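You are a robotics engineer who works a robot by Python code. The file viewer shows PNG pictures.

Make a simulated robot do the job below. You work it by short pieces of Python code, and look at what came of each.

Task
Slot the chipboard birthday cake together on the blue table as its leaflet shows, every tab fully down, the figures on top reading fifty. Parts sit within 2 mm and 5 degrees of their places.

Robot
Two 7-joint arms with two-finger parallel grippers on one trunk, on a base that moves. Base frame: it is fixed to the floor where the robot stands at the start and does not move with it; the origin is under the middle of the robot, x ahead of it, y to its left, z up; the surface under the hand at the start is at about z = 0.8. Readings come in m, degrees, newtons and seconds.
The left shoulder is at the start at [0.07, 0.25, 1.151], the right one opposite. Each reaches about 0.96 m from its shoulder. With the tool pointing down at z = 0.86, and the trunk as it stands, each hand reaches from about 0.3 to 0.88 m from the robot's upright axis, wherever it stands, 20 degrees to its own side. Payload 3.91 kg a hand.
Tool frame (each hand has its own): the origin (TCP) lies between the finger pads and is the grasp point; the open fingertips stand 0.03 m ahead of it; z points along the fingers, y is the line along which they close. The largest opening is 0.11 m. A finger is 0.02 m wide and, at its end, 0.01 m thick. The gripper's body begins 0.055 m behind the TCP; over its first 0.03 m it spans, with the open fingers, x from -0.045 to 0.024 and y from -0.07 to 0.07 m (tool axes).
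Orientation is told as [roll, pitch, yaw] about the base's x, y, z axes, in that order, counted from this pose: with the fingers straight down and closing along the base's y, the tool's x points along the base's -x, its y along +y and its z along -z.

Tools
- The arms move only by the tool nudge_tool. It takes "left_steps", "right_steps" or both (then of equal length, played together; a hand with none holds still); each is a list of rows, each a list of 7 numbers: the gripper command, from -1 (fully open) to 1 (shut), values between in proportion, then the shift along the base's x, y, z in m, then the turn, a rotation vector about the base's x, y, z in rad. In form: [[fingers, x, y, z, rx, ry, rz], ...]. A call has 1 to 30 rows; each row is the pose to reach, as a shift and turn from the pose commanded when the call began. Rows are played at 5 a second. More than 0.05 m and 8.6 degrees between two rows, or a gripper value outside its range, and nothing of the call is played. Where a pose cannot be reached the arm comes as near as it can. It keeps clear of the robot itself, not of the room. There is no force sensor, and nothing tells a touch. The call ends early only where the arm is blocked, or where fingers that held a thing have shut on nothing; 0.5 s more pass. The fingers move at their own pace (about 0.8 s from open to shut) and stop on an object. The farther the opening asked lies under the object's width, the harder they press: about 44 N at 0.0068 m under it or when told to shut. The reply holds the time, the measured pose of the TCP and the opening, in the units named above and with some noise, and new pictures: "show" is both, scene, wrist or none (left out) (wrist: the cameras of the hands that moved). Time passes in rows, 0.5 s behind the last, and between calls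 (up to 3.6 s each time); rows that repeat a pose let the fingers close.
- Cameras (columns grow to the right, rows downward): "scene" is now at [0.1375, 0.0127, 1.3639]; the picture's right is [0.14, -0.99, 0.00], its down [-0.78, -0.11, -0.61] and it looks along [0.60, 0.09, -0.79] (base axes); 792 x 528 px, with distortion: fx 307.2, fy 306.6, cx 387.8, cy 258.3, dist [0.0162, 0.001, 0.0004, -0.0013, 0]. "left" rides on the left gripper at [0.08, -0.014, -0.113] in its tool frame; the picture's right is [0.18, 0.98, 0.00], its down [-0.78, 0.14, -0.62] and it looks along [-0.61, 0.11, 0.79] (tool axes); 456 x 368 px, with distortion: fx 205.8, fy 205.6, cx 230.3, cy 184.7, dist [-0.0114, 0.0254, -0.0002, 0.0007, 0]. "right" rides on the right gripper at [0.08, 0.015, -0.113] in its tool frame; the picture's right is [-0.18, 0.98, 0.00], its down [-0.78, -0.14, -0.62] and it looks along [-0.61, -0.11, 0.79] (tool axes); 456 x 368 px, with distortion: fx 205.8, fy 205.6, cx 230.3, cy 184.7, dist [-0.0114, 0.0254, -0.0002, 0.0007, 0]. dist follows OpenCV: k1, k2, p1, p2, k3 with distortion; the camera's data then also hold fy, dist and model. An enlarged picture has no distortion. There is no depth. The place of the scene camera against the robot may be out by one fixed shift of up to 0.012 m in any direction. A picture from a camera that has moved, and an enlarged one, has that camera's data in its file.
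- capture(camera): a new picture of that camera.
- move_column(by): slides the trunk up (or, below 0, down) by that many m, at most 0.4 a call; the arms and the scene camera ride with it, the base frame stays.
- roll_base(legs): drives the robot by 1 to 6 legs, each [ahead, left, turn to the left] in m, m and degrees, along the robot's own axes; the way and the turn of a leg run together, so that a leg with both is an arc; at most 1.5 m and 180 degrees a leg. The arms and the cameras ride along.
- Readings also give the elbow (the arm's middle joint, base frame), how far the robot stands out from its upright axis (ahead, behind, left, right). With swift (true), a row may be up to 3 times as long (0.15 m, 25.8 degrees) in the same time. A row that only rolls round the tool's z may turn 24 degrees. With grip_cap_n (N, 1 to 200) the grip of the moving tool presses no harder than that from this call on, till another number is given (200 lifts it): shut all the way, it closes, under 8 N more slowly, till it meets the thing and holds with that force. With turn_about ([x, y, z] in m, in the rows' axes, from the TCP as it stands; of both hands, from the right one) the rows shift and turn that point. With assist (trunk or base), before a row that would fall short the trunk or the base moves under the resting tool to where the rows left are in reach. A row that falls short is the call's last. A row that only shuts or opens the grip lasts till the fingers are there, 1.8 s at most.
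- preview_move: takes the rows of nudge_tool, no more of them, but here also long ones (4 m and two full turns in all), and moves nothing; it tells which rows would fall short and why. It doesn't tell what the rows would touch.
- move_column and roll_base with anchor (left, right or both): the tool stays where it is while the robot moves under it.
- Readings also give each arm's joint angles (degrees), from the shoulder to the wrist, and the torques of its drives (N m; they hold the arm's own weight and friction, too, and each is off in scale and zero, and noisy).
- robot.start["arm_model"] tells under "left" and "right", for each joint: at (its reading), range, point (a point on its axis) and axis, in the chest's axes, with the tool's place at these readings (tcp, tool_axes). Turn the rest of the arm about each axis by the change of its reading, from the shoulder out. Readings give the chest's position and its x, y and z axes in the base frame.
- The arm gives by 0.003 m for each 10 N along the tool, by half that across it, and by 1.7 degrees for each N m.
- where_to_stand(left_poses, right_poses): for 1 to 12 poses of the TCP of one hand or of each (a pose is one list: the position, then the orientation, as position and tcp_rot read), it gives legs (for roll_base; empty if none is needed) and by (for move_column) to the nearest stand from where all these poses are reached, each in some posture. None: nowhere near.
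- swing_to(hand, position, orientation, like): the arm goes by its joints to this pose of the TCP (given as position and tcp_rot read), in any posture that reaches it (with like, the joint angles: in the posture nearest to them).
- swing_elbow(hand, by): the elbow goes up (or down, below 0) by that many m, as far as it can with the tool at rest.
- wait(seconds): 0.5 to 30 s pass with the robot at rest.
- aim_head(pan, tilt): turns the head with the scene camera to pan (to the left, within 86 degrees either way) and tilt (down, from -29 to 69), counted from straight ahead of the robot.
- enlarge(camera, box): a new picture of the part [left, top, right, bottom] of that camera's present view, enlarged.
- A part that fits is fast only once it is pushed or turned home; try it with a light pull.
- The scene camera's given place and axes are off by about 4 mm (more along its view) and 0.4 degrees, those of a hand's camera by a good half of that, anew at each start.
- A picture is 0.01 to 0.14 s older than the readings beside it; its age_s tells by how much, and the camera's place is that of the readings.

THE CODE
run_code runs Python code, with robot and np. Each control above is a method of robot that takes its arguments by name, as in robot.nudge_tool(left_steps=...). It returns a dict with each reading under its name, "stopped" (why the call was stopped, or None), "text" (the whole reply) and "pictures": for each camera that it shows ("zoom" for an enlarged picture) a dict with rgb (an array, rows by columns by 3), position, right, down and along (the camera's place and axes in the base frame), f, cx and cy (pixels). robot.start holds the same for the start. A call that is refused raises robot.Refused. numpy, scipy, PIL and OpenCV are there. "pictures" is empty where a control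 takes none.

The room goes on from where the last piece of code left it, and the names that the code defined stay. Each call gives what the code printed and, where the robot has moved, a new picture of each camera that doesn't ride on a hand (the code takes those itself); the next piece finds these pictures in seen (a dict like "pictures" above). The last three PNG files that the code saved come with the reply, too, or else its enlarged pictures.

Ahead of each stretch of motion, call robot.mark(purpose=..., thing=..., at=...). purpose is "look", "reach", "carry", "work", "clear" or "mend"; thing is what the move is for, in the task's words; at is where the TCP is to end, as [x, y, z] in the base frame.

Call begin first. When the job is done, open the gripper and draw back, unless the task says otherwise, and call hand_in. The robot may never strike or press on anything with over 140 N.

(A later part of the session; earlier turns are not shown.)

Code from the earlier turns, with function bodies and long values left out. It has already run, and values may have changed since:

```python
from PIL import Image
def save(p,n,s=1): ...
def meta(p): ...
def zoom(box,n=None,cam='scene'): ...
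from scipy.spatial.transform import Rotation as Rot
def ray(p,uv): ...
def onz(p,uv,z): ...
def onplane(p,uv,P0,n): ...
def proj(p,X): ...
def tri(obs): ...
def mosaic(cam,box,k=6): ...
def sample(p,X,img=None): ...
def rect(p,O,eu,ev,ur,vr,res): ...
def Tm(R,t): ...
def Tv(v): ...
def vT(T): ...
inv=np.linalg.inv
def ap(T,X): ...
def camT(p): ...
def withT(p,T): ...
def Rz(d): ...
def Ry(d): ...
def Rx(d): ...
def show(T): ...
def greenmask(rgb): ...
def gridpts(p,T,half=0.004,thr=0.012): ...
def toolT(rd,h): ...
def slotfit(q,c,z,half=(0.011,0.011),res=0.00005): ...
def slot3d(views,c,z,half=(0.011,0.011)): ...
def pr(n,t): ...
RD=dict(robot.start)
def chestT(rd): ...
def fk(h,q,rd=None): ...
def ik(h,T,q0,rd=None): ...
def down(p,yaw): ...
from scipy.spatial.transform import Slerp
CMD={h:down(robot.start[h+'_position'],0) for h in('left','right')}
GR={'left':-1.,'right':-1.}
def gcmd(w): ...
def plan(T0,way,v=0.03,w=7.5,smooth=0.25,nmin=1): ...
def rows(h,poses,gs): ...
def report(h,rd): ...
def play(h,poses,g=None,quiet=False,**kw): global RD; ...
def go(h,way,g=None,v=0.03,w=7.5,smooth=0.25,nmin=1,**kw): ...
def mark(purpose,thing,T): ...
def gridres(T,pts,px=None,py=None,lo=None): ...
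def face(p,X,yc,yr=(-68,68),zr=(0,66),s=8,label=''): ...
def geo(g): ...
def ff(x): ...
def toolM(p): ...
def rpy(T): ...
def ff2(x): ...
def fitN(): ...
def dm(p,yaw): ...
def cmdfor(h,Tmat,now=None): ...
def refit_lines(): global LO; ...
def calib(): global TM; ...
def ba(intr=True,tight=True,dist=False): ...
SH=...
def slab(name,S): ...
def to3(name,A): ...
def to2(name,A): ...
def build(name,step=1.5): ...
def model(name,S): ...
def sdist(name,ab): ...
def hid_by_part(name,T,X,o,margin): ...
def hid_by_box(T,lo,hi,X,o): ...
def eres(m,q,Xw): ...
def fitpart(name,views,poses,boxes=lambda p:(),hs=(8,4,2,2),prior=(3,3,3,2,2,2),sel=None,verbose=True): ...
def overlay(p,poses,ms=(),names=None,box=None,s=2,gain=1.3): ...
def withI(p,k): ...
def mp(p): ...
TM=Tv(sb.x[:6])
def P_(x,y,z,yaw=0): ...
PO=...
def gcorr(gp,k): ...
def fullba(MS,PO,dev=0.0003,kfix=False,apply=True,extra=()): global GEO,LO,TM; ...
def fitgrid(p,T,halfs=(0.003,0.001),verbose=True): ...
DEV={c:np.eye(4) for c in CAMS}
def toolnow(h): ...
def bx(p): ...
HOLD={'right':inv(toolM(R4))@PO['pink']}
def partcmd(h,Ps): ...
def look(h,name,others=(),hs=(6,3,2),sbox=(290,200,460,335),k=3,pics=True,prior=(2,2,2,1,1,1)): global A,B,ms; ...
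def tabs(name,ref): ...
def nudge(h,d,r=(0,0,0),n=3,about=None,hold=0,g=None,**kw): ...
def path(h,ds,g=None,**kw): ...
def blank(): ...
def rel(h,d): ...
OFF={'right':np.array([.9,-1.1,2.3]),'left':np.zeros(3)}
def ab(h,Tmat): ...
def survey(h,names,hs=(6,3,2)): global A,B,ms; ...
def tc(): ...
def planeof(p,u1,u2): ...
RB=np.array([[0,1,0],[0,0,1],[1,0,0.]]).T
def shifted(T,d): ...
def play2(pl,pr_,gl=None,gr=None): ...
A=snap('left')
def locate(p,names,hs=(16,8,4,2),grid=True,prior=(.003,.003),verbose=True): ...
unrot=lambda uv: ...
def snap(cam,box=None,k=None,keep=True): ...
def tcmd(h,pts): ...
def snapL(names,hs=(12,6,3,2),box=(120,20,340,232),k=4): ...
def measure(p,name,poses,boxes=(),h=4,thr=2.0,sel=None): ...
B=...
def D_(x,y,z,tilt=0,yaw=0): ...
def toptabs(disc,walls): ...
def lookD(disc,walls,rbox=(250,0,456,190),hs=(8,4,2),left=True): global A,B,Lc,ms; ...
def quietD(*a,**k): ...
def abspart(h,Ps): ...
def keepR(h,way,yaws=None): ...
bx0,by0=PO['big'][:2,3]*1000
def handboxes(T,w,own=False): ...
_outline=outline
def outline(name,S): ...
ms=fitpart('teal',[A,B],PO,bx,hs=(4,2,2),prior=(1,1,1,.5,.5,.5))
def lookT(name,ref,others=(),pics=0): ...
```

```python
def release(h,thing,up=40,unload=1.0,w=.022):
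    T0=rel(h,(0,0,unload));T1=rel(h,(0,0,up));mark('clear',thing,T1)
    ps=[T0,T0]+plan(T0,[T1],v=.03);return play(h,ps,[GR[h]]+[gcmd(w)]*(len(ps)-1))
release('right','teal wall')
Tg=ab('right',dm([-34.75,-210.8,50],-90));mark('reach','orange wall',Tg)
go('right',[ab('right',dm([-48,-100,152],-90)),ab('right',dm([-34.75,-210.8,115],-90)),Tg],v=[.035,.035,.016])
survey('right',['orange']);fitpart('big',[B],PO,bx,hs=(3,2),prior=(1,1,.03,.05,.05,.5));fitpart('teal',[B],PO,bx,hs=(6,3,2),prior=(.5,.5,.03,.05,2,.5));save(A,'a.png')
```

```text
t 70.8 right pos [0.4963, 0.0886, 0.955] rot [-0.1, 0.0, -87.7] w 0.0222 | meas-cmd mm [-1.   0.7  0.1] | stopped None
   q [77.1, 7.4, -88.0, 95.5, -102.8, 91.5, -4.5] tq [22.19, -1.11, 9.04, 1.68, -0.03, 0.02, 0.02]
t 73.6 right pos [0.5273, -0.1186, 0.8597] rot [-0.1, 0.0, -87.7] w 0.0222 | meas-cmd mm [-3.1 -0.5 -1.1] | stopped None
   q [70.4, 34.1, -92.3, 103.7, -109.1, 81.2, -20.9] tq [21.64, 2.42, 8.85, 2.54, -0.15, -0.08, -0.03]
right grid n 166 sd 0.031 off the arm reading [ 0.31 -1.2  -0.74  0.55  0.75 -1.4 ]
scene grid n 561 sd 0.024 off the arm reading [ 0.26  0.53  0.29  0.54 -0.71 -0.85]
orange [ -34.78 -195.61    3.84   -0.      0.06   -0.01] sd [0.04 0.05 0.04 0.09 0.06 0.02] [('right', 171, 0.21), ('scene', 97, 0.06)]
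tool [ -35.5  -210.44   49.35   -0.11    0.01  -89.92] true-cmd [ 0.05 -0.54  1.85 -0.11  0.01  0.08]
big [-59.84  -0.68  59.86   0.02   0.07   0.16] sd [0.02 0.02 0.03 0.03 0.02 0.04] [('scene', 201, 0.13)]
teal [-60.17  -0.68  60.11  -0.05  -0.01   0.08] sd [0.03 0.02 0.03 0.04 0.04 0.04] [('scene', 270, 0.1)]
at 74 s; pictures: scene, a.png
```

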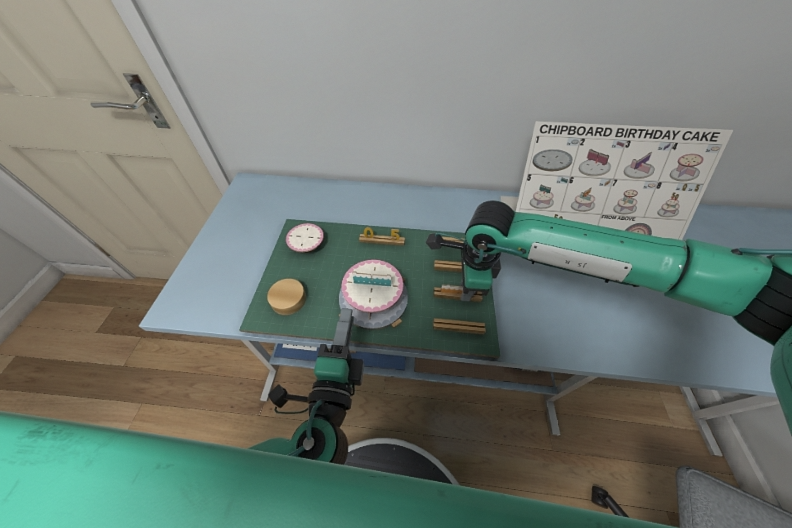

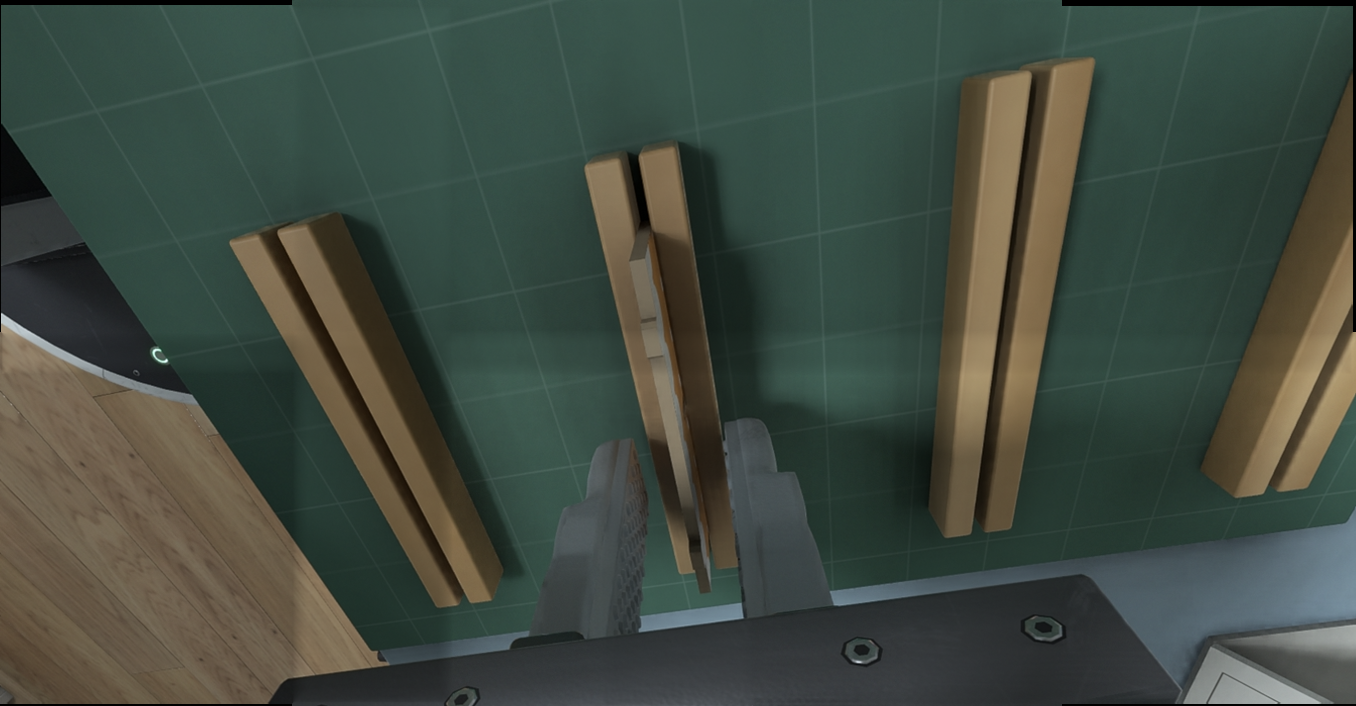

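```python
path('right',[(.6,-1.2,0)]*3,g=[gcmd(.014),gcmd(.014),1])
if RD['right_gripper_width']>.004: play('right',[CMD['right']],[1])
survey('right',['orange'],hs=(4,2));HOLD['right']=inv(toolM(A))@PO['orange'];print(show(HOLD['right']))
bx0,by0=-60.1,-.68;OFF['right']=np.array([1.,-.6,2.4])
x,y=PO['orange'][:2,3]*1000
way=keepR('right',partcmd('right',[P_(x,y,55)])+abspart('right',[P_(-42,-140,118,30),P_(bx0,by0,130,90),P_(bx0,by0,102,90)]),[0,30,90,90])
mark('carry','orange wall',abspart('right',[P_(bx0,by0,60,90)])[0])
go('right',way,v=[.022,.032,.032,.012],w=8,smooth=.2)
def lookX(name,cross,ref,pics=0):
    look('right',name,[ref],hs=(4,2,2),prior=(.5,.5,.5,.3,.3,.3),pics=pics)
    best=None
    for a in(-3,-1.5,0,1.5,3):
        P=dict(PO);P[cross]=PO[ref]@Tm(Ry(a),[0,0,.0001]);m=fitpart(cross,[A,B],P,bx,hs=(4,2,2),prior=(.5,.5,.2,.2,3,.5),verbose=False);Xw=ap(P[cross],model(cross,SH)[0])
        sc=sum((abs(eres(k_,mp(k_['p']),Xw))<.4).sum() for k_ in m)
        if best is None or sc>best[0]: best=(sc,P[cross])
    PO[cross]=best[1];print(cross,show(PO[cross]),best[0]);tabs(name,ref);print('   to notch',show(inv(PO[cross]@P_(0,0,38))@PO[name]));tc()
    if not pics: blank()
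lookX('orange','teal','big',pics=1)
```

```text
t 74.5 right pos [0.5308, -0.1199, 0.8608] rot [-0.2, 0.0, -87.7] w 0.0021 | meas-cmd mm [-0.2 -0.6 -0. ] | stopped None
   q [70.4, 34.2, -92.3, 103.5, -109.0, 81.1, -21.2] tq [21.22, 2.11, 8.62, 3.16, -0.1, -0.08, 0.1]
right grid n 173 sd 0.029 off the arm reading [ 0.97 -2.4  -0.54 -0.33 -0.08 -2.56]
scene grid n 562 sd 0.027 off the arm reading [ 0.38  0.57  0.27  0.54 -0.86 -1.04]
orange [ -34.91 -195.73    3.95    0.07    0.25    0.13] sd [0.04 0.05 0.04 0.09 0.06 0.03] [('right', 108, 0.22), ('scene', 106, 0.08)]
tool [ -34.64 -212.09   48.54   -0.22    0.04  -89.93] true-cmd [ 0.31 -0.99  1.04 -0.22  0.04  0.07]
[  16.33   -0.07   44.59 -127.32 -127.18   -0.01]
t 78.4 right pos [0.5121, 0.0912, 0.9593] rot [0.3, 0.1, 2.5] w 0.0025 | meas-cmd mm [-0.9  0.   1.8] | stopped None
   q [81.2, 6.9, -91.8, 92.7, -98.9, 87.3, -96.2] tq [23.49, -0.87, 9.3, 1.09, -0.02, -0.03, 0.05]
right grid n 426 sd 0.044 off the arm reading [-0.46  1.91  0.81 -0.6   0.3   0.18]
scene grid n 573 sd 0.028 off the arm reading [ 0.45  0.64  0.32  0.66 -0.88 -0.98]
orange [-60.29  -0.56 102.54   0.24  -0.16  90.18] sd [0.02 0.04 0.16 0.1  0.03 0.03] [('right', 164, 0.17), ('scene', 60, 0.12)]
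   slip in hand [-0.   -0.13 -0.17 -0.1  -0.    0.01] tool [-43.99  -0.67 147.26   0.28   0.12   0.11]
big [-59.87  -0.7   59.9   -0.01   0.06   0.09] sd [0.01 0.01 0.03 0.04 0.03 0.03] [('right', 190, 0.21), ('scene', 135, 0.15)]
teal [-60.06  -0.64  59.97  -0.06  -0.05   0.06] 359
   tab tips off their slots (x,y,height) [[-0.47, 0.13, 38.83], [-0.47, 0.17, 38.84]]
   to notch [-0.2   0.04  4.57  0.32 -0.17 90.12]
   true-cmd [ 0.8  -0.62  3.06  0.29  0.14  0.11]
at 78 s; pictures: scene, a.png, b.png
```

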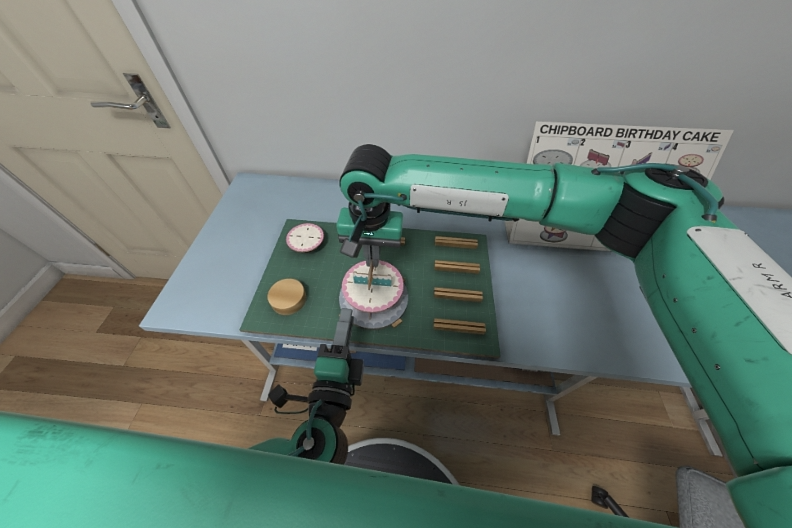

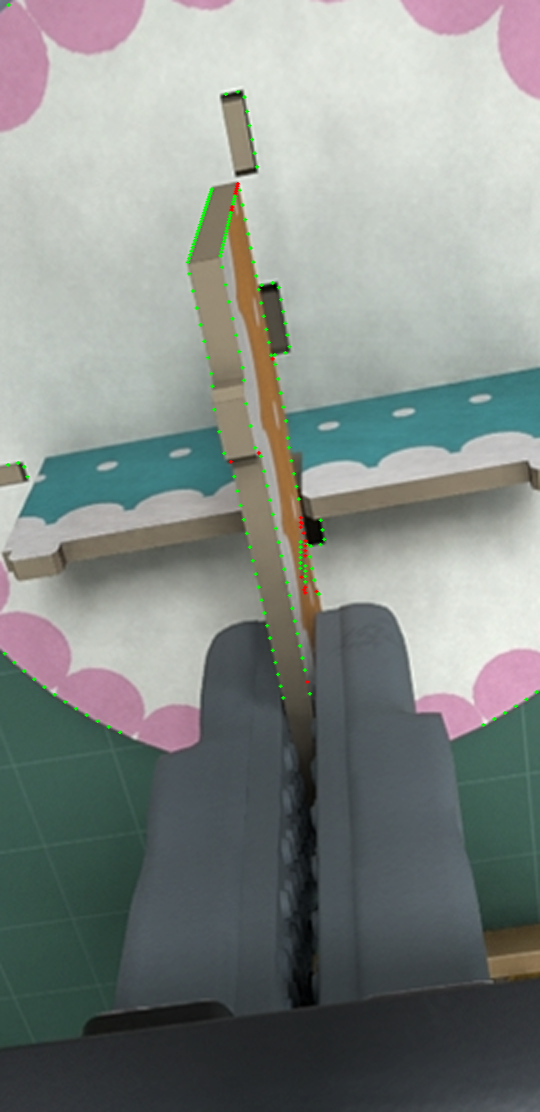

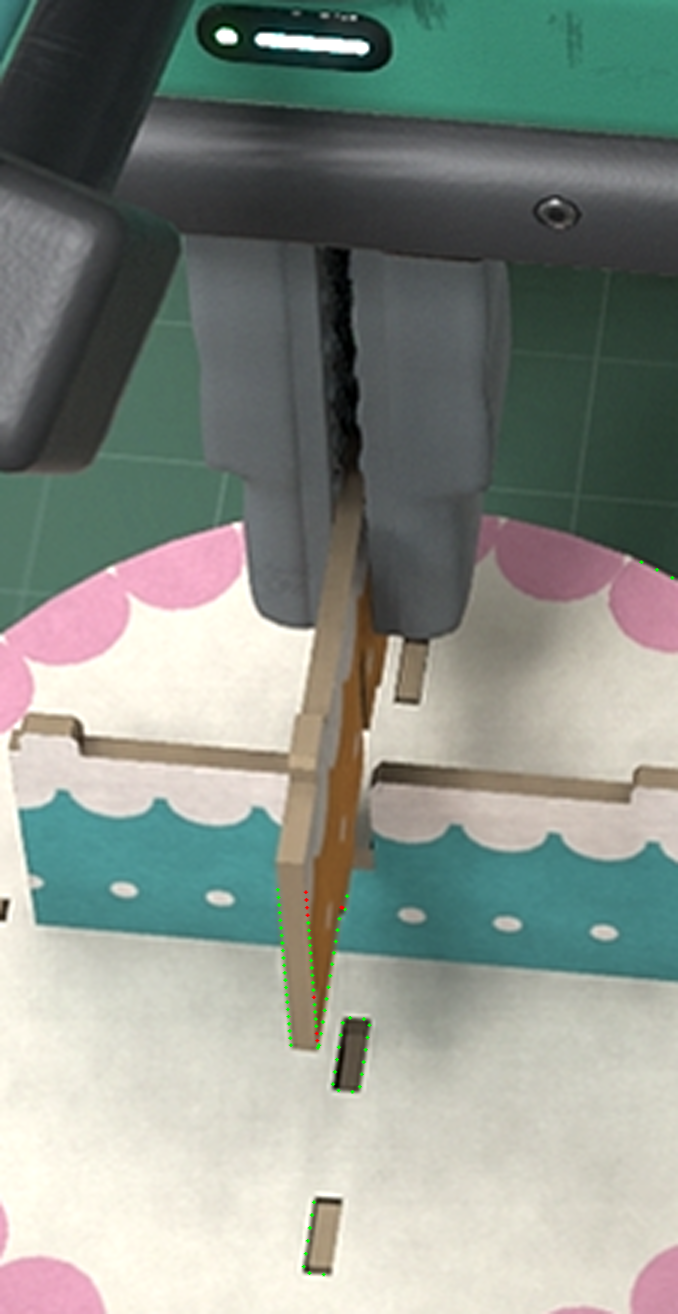

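```python
mark('work','orange wall',abspart('right',[P_(bx0,by0,60,90)])[0])
path('right',[(0,0,-2.5),(0,0,-6),(0,0,-11),(0,0,-17),(0,0,-21.5),(0,0,-24),(0,0,-26)])
lookX('orange','teal','big')
```

```text
t 80.1 right pos [0.5119, 0.0912, 0.9319] rot [0.3, 0.1, 2.5] w 0.0025 | meas-cmd mm [-1.1  0.   0.4] | stopped None
   q [79.3, 6.7, -93.5, 91.8, -100.8, 85.4, -96.5] tq [23.17, -0.35, 9.25, 1.48, -0.11, -0.09, 0.01]
right grid n 370 sd 0.040 off the arm reading [ 0.27  1.59  0.61 -0.33 -0.54 -1.18]
scene grid n 558 sd 0.026 off the arm reading [ 0.41  0.66  0.28  0.68 -0.84 -1.05]
orange [-60.69  -0.34  76.49   0.2   -0.14  90.18] sd [0.02 0.04 0.17 0.1  0.03 0.03] [('right', 147, 0.14), ('scene', 46, 0.09)]
   slip in hand [-0.   -0.02  0.1  -0.03  0.02  0.02] tool [-44.4   -0.44 121.11   0.27   0.14   0.09]
big [-59.85  -0.69  59.73   0.     0.04   0.06] sd [0.01 0.01 0.02 0.03 0.03 0.03] [('right', 181, 0.21), ('scene', 104, 0.18)]
teal [-60.18  -0.5   59.77  -0.05  -1.2    0.1 ] 278
   tab tips off their slots (x,y,height) [[-0.86, 0.34, 12.96], [-0.86, 0.41, 12.96]]
   to notch [ -0.16   0.15 -21.27   1.18   0.76  90.07]
   true-cmd [ 0.39 -0.39  2.91  0.28  0.16  0.09]
at 80 s; pictures: scene, a.png
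```

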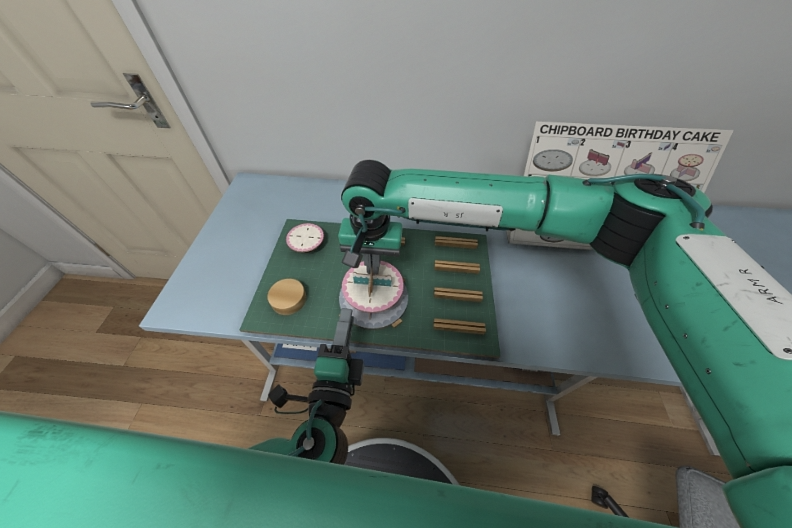

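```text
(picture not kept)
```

```python
path('right',[(.4,-.2,-2.5),(.6,-.3,-7),(.6,-.3,-11),(.6,-.3,-13),(.6,-.3,-14.6)])
lookX('orange','teal','big')
```

```text
t 81.7 right pos [0.5123, 0.0899, 0.9166] rot [0.4, 0.1, 2.5] w 0.0025 | meas-cmd mm [-1.3 -1.  -0.3] | stopped None
   q [78.2, 6.6, -94.4, 90.9, -101.9, 84.2, -97.0] tq [23.06, -0.24, 9.54, 1.66, -0.01, -0.06, 0.0]
right grid n 322 sd 0.040 off the arm reading [-1.66  0.62  0.44  1.4   1.84 -0.68]
scene grid n 558 sd 0.029 off the arm reading [ 0.36  0.63  0.33  0.63 -0.81 -1.07]
orange [-59.25  -1.18  60.06   0.3   -0.07  90.08] sd [0.03 0.05 0.24 0.11 0.04 0.04] [('right', 124, 0.13), ('scene', 39, 0.2)]
   slip in hand [-0.05  0.09 -0.25  0.1   0.   -0.08] tool [-42.87  -1.26 104.93   0.29   0.15   0.08]
big [-59.36  -0.93  59.93  -0.02   0.03   0.08] sd [0.01 0.01 0.02 0.03 0.03 0.03] [('right', 182, 0.19), ('scene', 92, 0.15)]
teal [-59.43  -1.09  60.04  -0.02   0.07  -0.01] 276
   tab tips off their slots (x,y,height) [[0.1, -0.23, -3.63], [0.1, -0.23, -3.7]]
   to notch [  0.18  -0.09 -37.98   0.25  -0.15  90.09]
   true-cmd [ 1.32 -0.91  1.33  0.3   0.17  0.08]
at 82 s; pictures: scene, a.png
```

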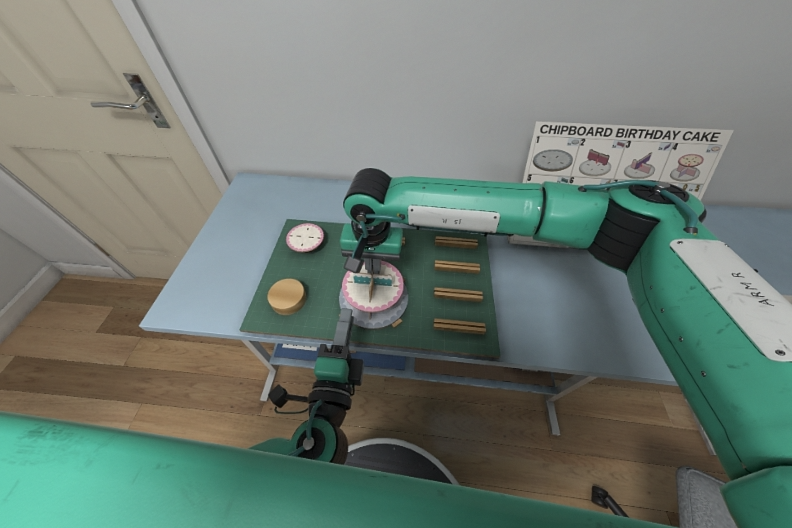

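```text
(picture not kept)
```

```python
path('right',[(0,0,-1.2),(0,0,-2.4)])
lookX('orange','teal','big',pics=2)
Lc=mosaic('left',(100,70,260,215),6);Image.fromarray(np.rot90(Lc['rgb'])).save('c.png')
```

```text
t 82.5 right pos [0.5123, 0.0903, 0.9163] rot [-0.2, 0.0, 2.2] w 0.0025 | meas-cmd mm [-1.3 -0.6  1.8] | stopped None
   q [78.3, 6.3, -94.6, 90.5, -101.9, 84.5, -96.9] tq [21.59, -1.01, 7.6, 1.33, 0.0, -0.14, 0.01]
right grid n 321 sd 0.040 off the arm reading [-1.35  0.63  0.11  0.87  1.83  0.15]
scene grid n 554 sd 0.027 off the arm reading [ 0.52  0.73  0.26  0.72 -0.91 -0.98]
orange [-59.2   -1.21  59.7   -0.15   0.19  90.07] sd [0.03 0.05 0.22 0.11 0.04 0.04] [('right', 126, 0.12), ('scene', 39, 0.13)]
   slip in hand [-0.02 -0.03 -0.03 -0.03  0.03 -0.01] tool [-42.91  -0.94 104.63  -0.13   0.06   0.07]
big [-59.34  -0.97  59.88  -0.02   0.05   0.09] sd [0.01 0.01 0.02 0.03 0.03 0.03] [('right', 188, 0.2), ('scene', 96, 0.17)]
teal [-59.4   -1.15  59.99  -0.     0.09   0.01] 283
   tab tips off their slots (x,y,height) [[0.14, -0.25, -3.99], [0.14, -0.26, -3.98]]
   to notch [  0.2   -0.06 -38.29  -0.21   0.11  90.06]
   true-cmd [ 1.28 -0.59  3.43 -0.12  0.08  0.07]
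at 82 s; pictures: scene, a.png, b.png, c.png
```

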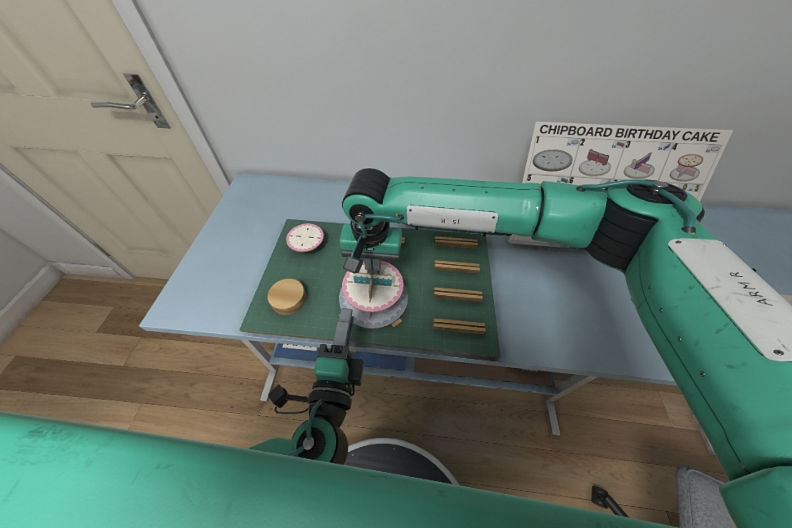

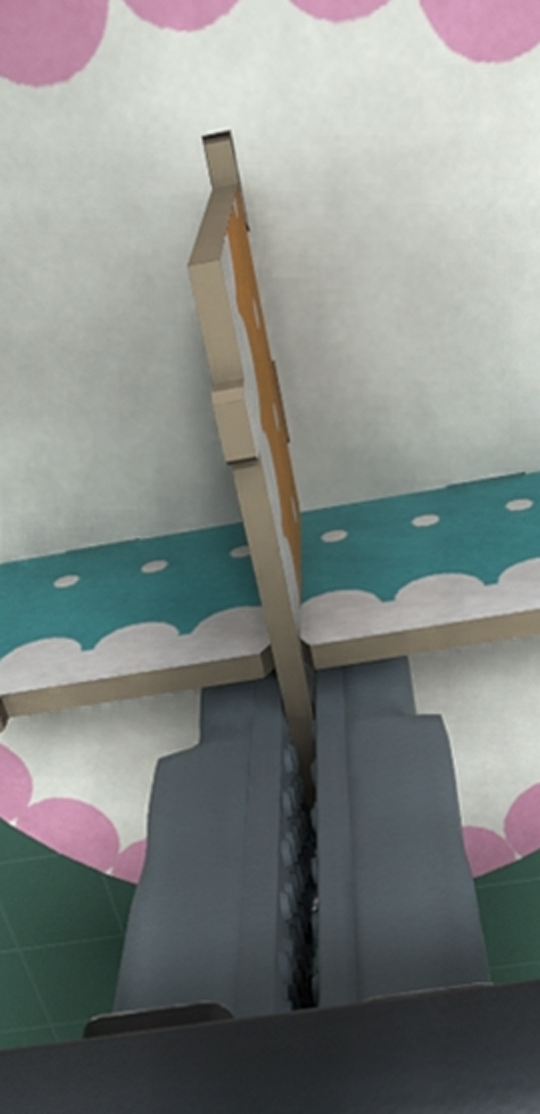

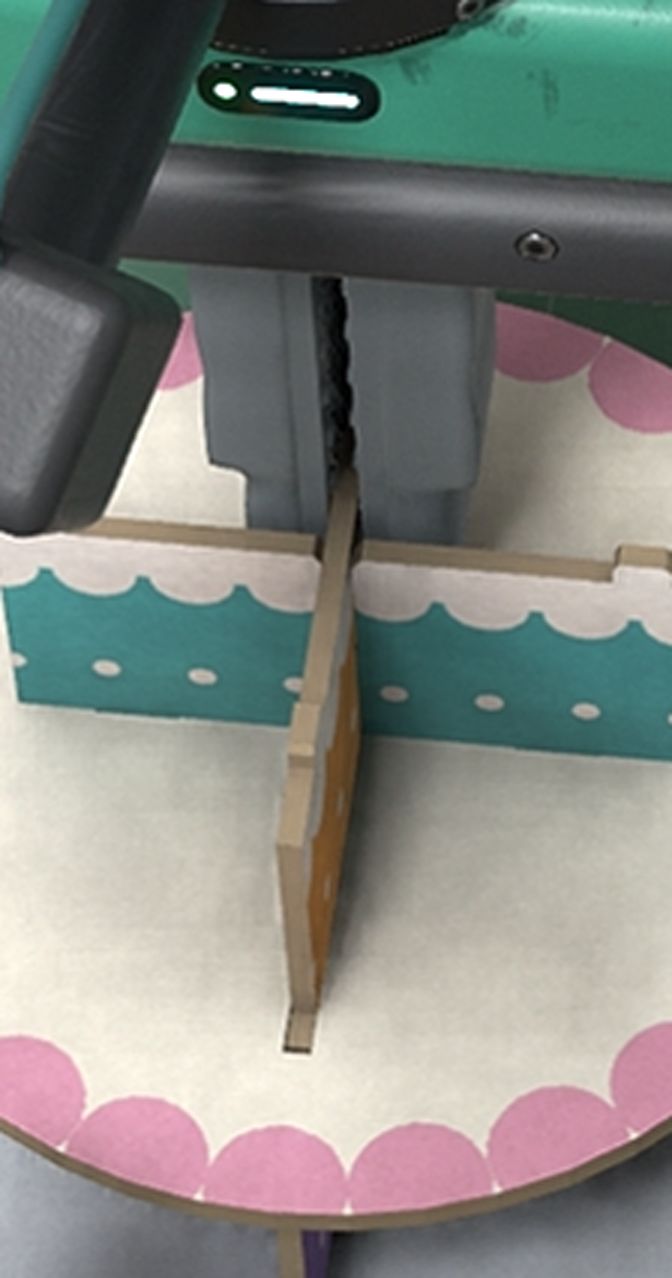

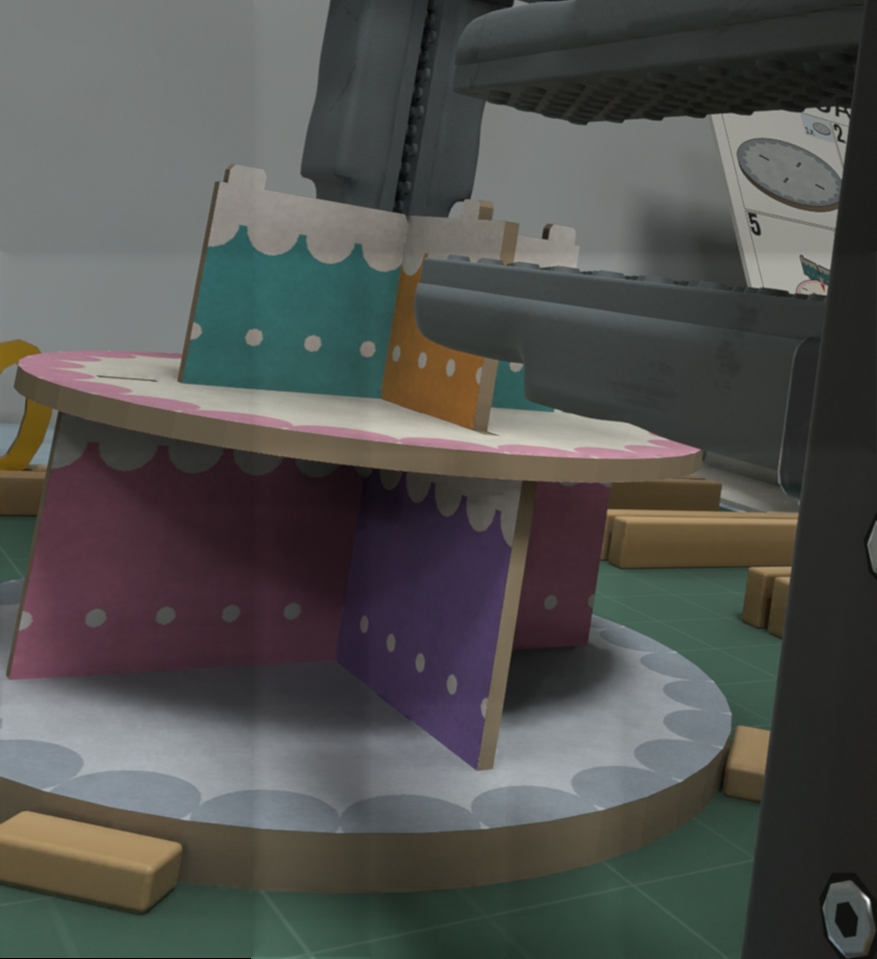

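```python
park=ab('right',dm([-30,-190,205],0));mark('clear','orange wall',park)
T0=rel('right',(0,0,.8));ps=[T0,T0]+plan(T0,[rel('right',(0,0,62)),park],v=[.028,.036],smooth=.2)
play('right',ps,[1]+[gcmd(.022)]*(len(ps)-1))
PO['orange'][2,3]=.06
survey('right',['orange','teal','big'],hs=(3,2));RP2,SP2=A,B
for yaw in(0,-90):
    Tend=dm([80.25,194.43,100],yaw)
    Rm=Slerp([0,1],Rot.from_matrix([RB,Tend[:3,:3]]))
    way=[ab('left',T) for T in(Tm(Rm(.25).as_matrix(),[-.15,.13,.12]),Tend,dm([80.25,194.43,56],yaw),dm([80.25,194.43,140],yaw),dm([-59,0,160],yaw),dm([-59,0,124],yaw),dm([-59,0,165],yaw))]
    print(yaw,robot.preview_move(left_steps=rows('left',way,[0]*len(way))))
save(B,'a.png')
```

```text
t 85.5 right pos [0.5337, -0.1003, 1.0165] rot [0.2, 0.2, 2.3] w 0.0221 | meas-cmd mm [-0.4 -2.8  0.6] | stopped None
   q [85.5, 33.3, -88.0, 108.2, -93.6, 90.5, -107.5] tq [22.75, 0.97, 9.01, 0.31, 0.03, 0.08, 0.0]
right grid n 360 sd 0.042 off the arm reading [-1.55  1.19  1.49 -0.45  0.57 -1.54]
scene grid n 615 sd 0.028 off the arm reading [ 0.52  0.62  0.25  0.66 -0.87 -1.  ]
orange [-59.31  -1.16  60.04   0.01   0.12  90.15] sd [0.02 0.02 0.02 0.04 0.03 0.02] [('right', 236, 0.16), ('scene', 216, 0.11)]
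teal [-59.38  -1.1   60.01   0.05   0.03   0.07] sd [0.02 0.02 0.03 0.05 0.03 0.02] [('right', 155, 0.18), ('scene', 253, 0.13)]
big [-59.39  -0.94  60.01   0.03   0.06   0.14] sd [0.03 0.02 0.06 0.03 0.03 0.04] [('right', 101, 0.17), ('scene', 186, 0.16)]
tool [ -30.05 -192.49  204.85    0.26    0.21    0.09] true-cmd [ 0.95 -3.09  2.25  0.26  0.21  0.09]
0 {'stopped': None, 'text': 'every row is in reach', 'every row is in reach': '', 'pictures': {}}
-90 {'stopped': None, 'text': 'every row is in reach', 'every row is in reach': '', 'pictures': {}}
at 85 s; pictures: scene, a.png
```

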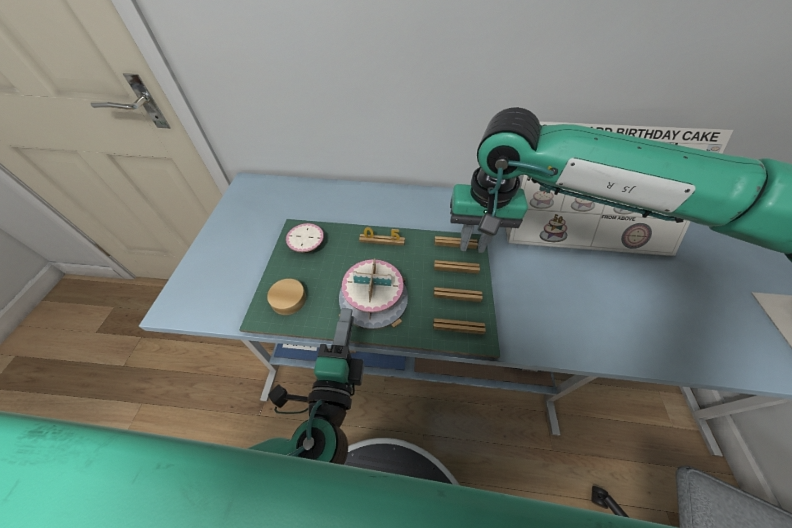

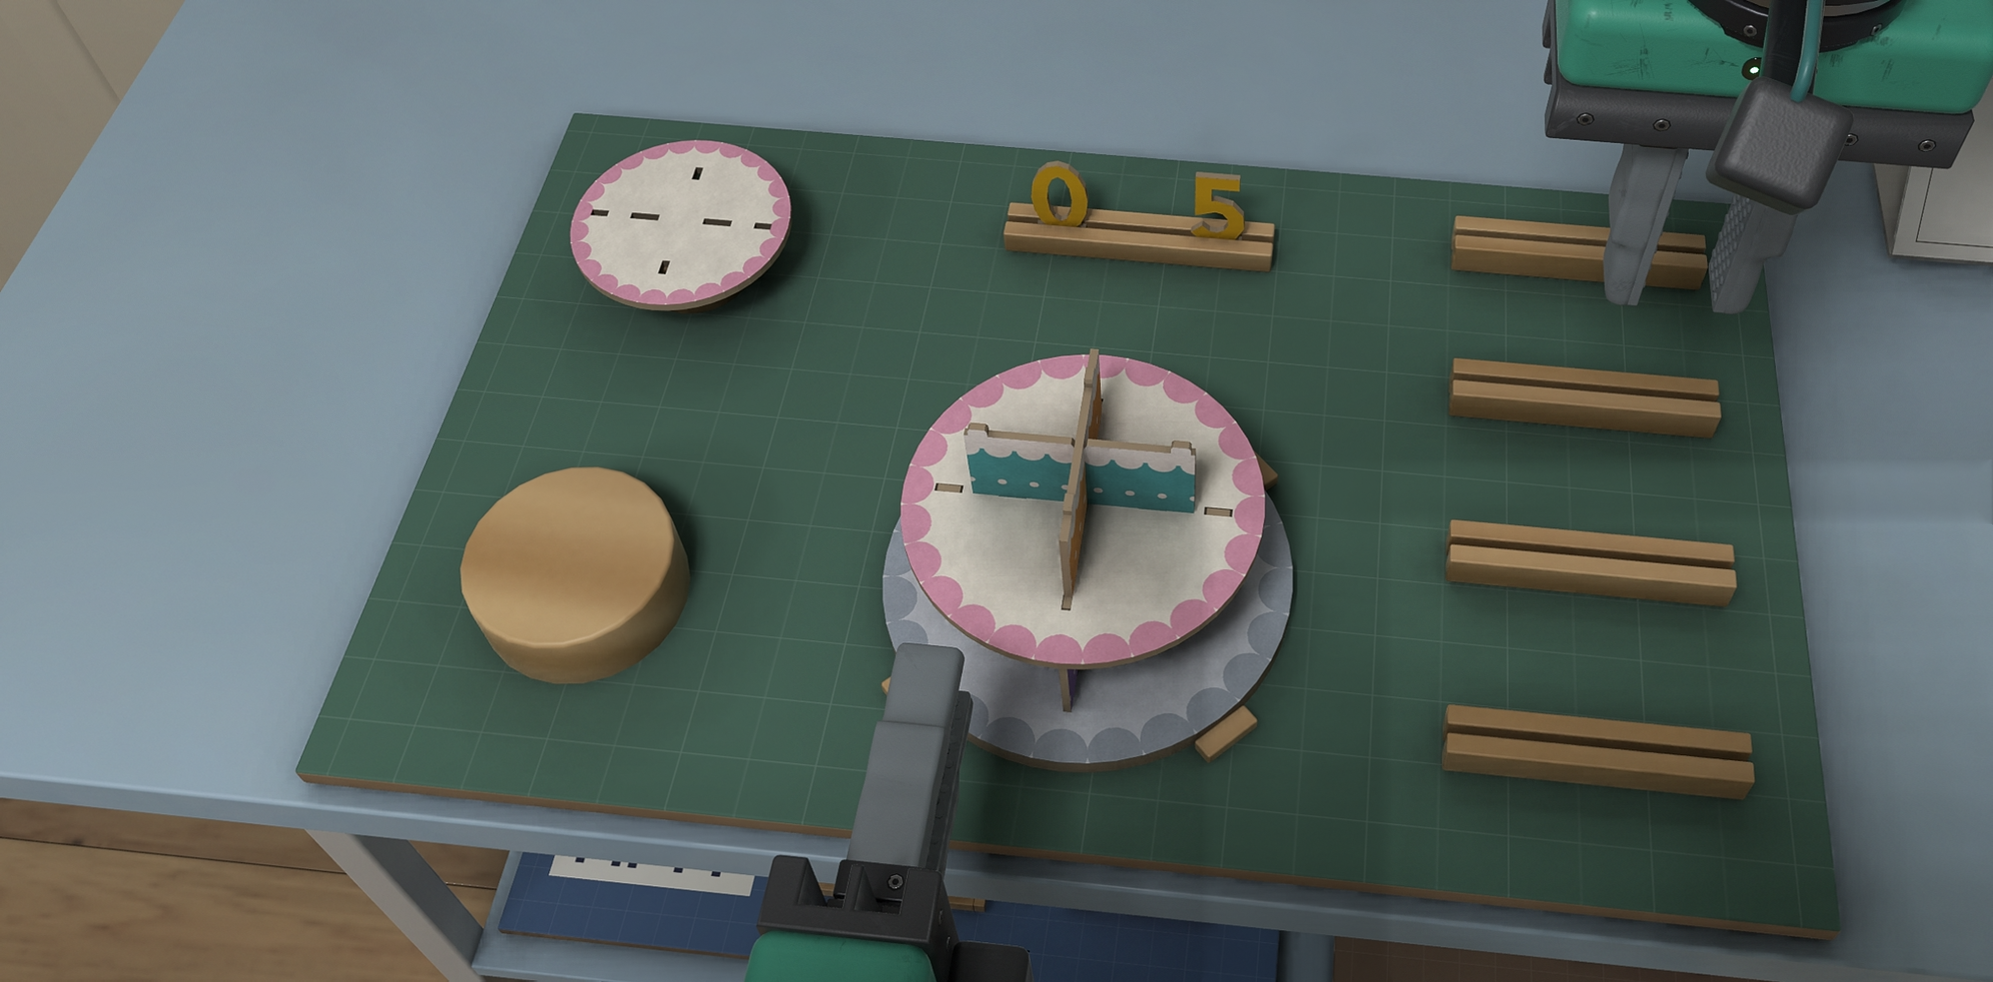

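```python
Tend=dm([80.25,194.43,105],-90);Rm=Slerp([0,1],Rot.from_matrix([RB,Tend[:3,:3]]))
way=[ab('left',T) for T in(Tm(Rm(.25).as_matrix(),[-.15,.13,.125]),Tend,dm([80.25,194.43,55],-90))]
ps=plan(CMD['left'],way,v=[.032,.032,.014],w=8,smooth=.25);n=len(ps)
gs=np.interp(np.arange(n),[4,n-9],[GR['left'],-1]);print(n,robot.preview_move(left_steps=rows('left',ps,gs))['text'])
mark('reach','small disc',way[-1]);rd=play('left',ps,gs);print(rd['left_elbow'],rd['chest position'])
DEV['left']=np.eye(4)
A=snap('left');locate(A,['small'],hs=(12,6,3,2));B=snap('scene');ms=fitpart('small',[A,B],PO,bx,hs=(4,2));print(rpy(toolM(A)),(rpy(toolM(A))-rpy(inv(TM)@CMD['left'])).round(2));save(A,'a.png')
```

```text
18 every row is in reach
t 87.0 left pos [0.4038, 0.2103, 0.9339] rot [67.8, 0.1, -87.8] w 0.0199 | meas-cmd mm [-225.7  -80.8   67.1] | stopped None
   q [-8.2, 43.7, -42.5, 144.2, -35.5, -71.7, -24.8] tq [4.53, 9.15, 3.54, 10.7, -0.59, 0.13, -0.01]
[0.0405, 0.5161, 0.9341] [0.0034, 0.0003, 1.2313]
left grid n 107 sd 0.039 off the arm reading [ 0.75 -1.52 -1.42  3.18  0.24 -2.82]
located left [ 1.97 -1.95  3.13  0.29 -1.63  0.61] sd [0.09 0.04 0.05 0.13 0.25 0.16] grid 153 [('small', 201, 0.14)]
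scene grid n 589 sd 0.030 off the arm reading [ 0.35  0.46  0.42  0.49 -0.8  -1.04]
small [ 80.23 194.43  33.99  -0.03  -0.01  -0.02] sd [0.03 0.01 0.02 0.03 0.02 0.04] [('left', 201, 0.14), ('scene', 243, 0.11)]
[-147.57  123.07  122.94   67.63    0.13  -89.99] [-227.02  -72.06   69.44   67.63    0.13    0.01]
at 87 s; pictures: scene, a.png
```

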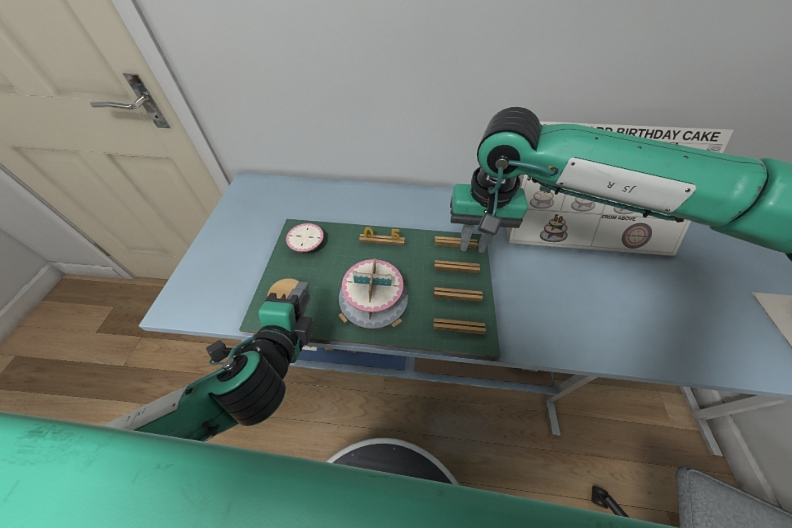

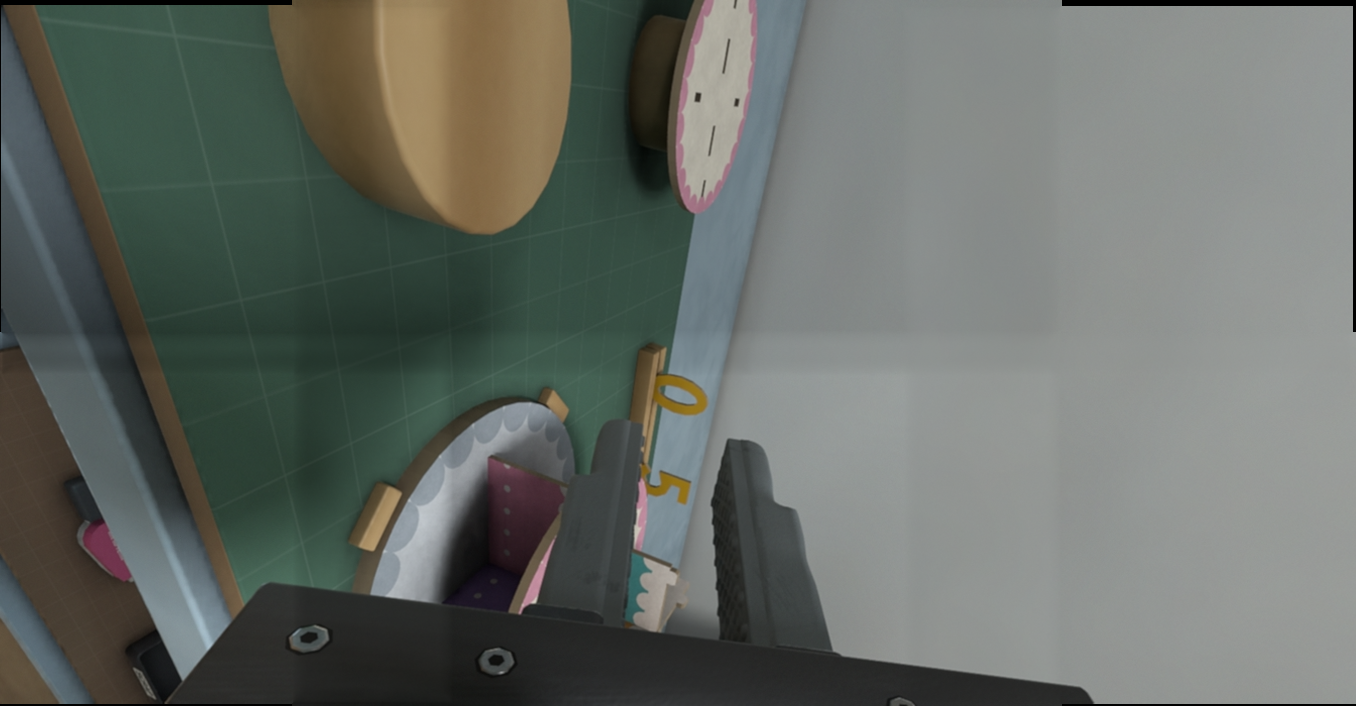

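```python
print(rd['text']);L5=A
for i in range(3,7): print(i+1,rpy(ps[i]))
print(rpy(toolT(RD,'left')))
CMD['left']=Tm(ps[4][:3,:3],np.array(RD['left_position']));GR['left']=gcmd(.02)
way=[ab('left',T) for T in(Tm(Rm(.5).as_matrix(),[-.02,.16,.105]),dm([80.25,194.43,88],-90))]
ps2=plan(CMD['left'],way,v=.032,w=8,smooth=.25);q=np.array(RD['left_joint angles'])
for T in ps2:
    q,e=ik('left',T,q);print(q.round(0),round(e,2))
```

```text
t: 87.0
left_position: [0.4038, 0.2103, 0.9339]
left_tcp_rot: [67.8, 0.1, -87.8]
left_gripper_width: 0.0199
left_joint angles: [-8.2, 43.7, -42.5, 144.2, -35.5, -71.7, -24.8]
left_joint torques: [4.53, 9.15, 3.54, 10.7, -0.59, 0.13, -0.01]
left_elbow: [0.0405, 0.5161, 0.9341]
left hand out of reach, approached as far as the arm can: row 5 (row 5: joint 4 at its end (1 is at the shoulder); short by 0.014 m and 4.0 degrees)
right_position: [0.5335, -0.1003, 1.0168]
right_tcp_rot: [0.2, 0.2, 2.3]
right_gripper_width: 0.0221
right_joint angles: [85.6, 33.3, -88.0, 108.3, -93.6, 90.6, -107.4]
right_joint torques: [22.65, 1.38, 9.3, 0.59, -0.06, -0.07, 0.03]
right_elbow: [0.4135, -0.4533, 1.2069]
left joints allow a turn about the tool's z of: [210.0, -170.0]
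trunk travel left (down, up): [-0.666, 0.274]
robot x, y, heading: [-0.0, 0.0021, -0.2]
stands out: [0.581, 0.29, 0.601, 0.52]
chest position: [0.0034, 0.0003, 1.2313]
chest axes: [[1.0, 0.0001, -0.0026], [-0.0001, 1.0, -0.0002], [0.0026, 0.0002, 1.0]]
head pan, tilt: [8.3, 52.1]
4 [398.99 201.71 932.34  70.71   0.01 -87.77]
5 [416.27 220.26 934.93  63.64  -0.   -87.76]
6 [440.88 230.26 933.41  55.93  -0.   -87.76]
7 [466.88 238.65 931.12  48.22  -0.   -87.76]
[403.8 210.3 933.9  67.8   0.1 -87.8]
[ -6.  43. -40. 144. -26. -75. -29.] 0.32
[ -2.  43. -38. 142. -18. -76. -31.] 0.0
[  3.  43. -36. 139.  -8. -77. -33.] 0.0
[  8.  43. -34. 134.   1. -79. -36.] 0.0
[ 13.  43. -33. 130.   9. -80. -39.] 0.0
[ 18.  42. -32. 125.  19. -84. -43.] 0.0
[ 23.  40. -32. 119.  27. -89. -46.] 0.0
[ 28.  38. -31. 113.  34. -95. -50.] 0.0
[  32.   36.  -32.  106.   39. -100.  -53.] 0.0
[  37.   34.  -32.   98.   43. -105.  -56.] 0.0
[  40.   32.  -33.   91.   46. -108.  -58.] 0.0
[  41.   31.  -33.   89.   47. -109.  -59.] 0.0
at 87 s; pictures: none, as the robot has not moved
```

```python
t_=robot.preview_move(left_steps=[[GR['left'],0,0,0,0,0,0]])['text'];print(t_)
if 'short' in t_: CMD['left']=ps[4].copy()
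ps2=plan(CMD['left'],way,v=.032,w=8,smooth=.25);n=len(ps2);gs=np.interp(np.arange(n),[3,n-2],[GR['left'],-1])
print(robot.preview_move(left_steps=rows('left',ps2,gs))['text'])
rd=play('left',ps2,gs);print(rd['text'])
DEV['left']=np.eye(4)
A=snap('left');locate(A,['small'],hs=(12,6,3,2));print(rpy(toolM(A)),(rpy(toolM(A))-rpy(inv(TM)@CMD['left'])).round(2));save(A,'a.png');L6=A
```

```text
every row is in reach
every row is in reach
t 89.9 left pos [0.6321, 0.2893, 0.8979] rot [3.8, -0.2, -88.0] w 0.1098 | meas-cmd mm [ 2.6 -1.8 -1.9] | stopped None
   q [41.2, 33.9, -35.6, 92.0, 47.4, -104.8, -56.7] tq [30.18, 6.97, 7.37, 7.8, 0.05, 0.05, 0.04]
t: 89.9
left_position: [0.6321, 0.2893, 0.8979]
left_tcp_rot: [3.8, -0.2, -88.0]
left_gripper_width: 0.1098
left_joint angles: [41.2, 33.9, -35.6, 92.0, 47.4, -104.8, -56.7]
left_joint torques: [30.18, 6.97, 7.37, 7.8, 0.05, 0.05, 0.04]
left_elbow: [0.3042, 0.4642, 0.9859]
right_position: [0.5339, -0.1002, 1.0166]
right_tcp_rot: [0.2, 0.2, 2.3]
right_gripper_width: 0.0221
right_joint angles: [85.7, 33.4, -88.0, 108.5, -93.6, 90.6, -107.2]
right_joint torques: [22.25, 0.83, 9.1, 0.1, 0.02, -0.01, 0.0]
right_elbow: [0.4135, -0.4533, 1.2069]
left joints allow a turn about the tool's z of: [120.0, -240.0]
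trunk travel left (down, up): [-0.666, 0.274]
robot x, y, heading: [-0.0, 0.0021, -0.2]
stands out: [0.703, 0.29, 0.551, 0.52]
chest position: [0.0054, -0.0006, 1.2296]
chest axes: [[1.0, 0.0, -0.0041], [0.0, 1.0, -0.0004], [0.0041, 0.0004, 1.0]]
head pan, tilt: [8.3, 52.1]
left grid n 199 sd 0.064 off the arm reading [ 2.88 -1.26 -0.39 -0.11  0.49 -2.22]
located left [-0.03  0.21 -0.04  0.71  0.23  0.11] sd [0.03 0.04 0.03 0.18 0.12 0.07] grid 196 [('small', 227, 0.24)]
[ 83.15 192.81  86.25   3.93  -0.05 -90.06] [ 3.7  -2.32 -0.25  3.93 -0.05 -0.06]
at 90 s; pictures: scene, a.png
```

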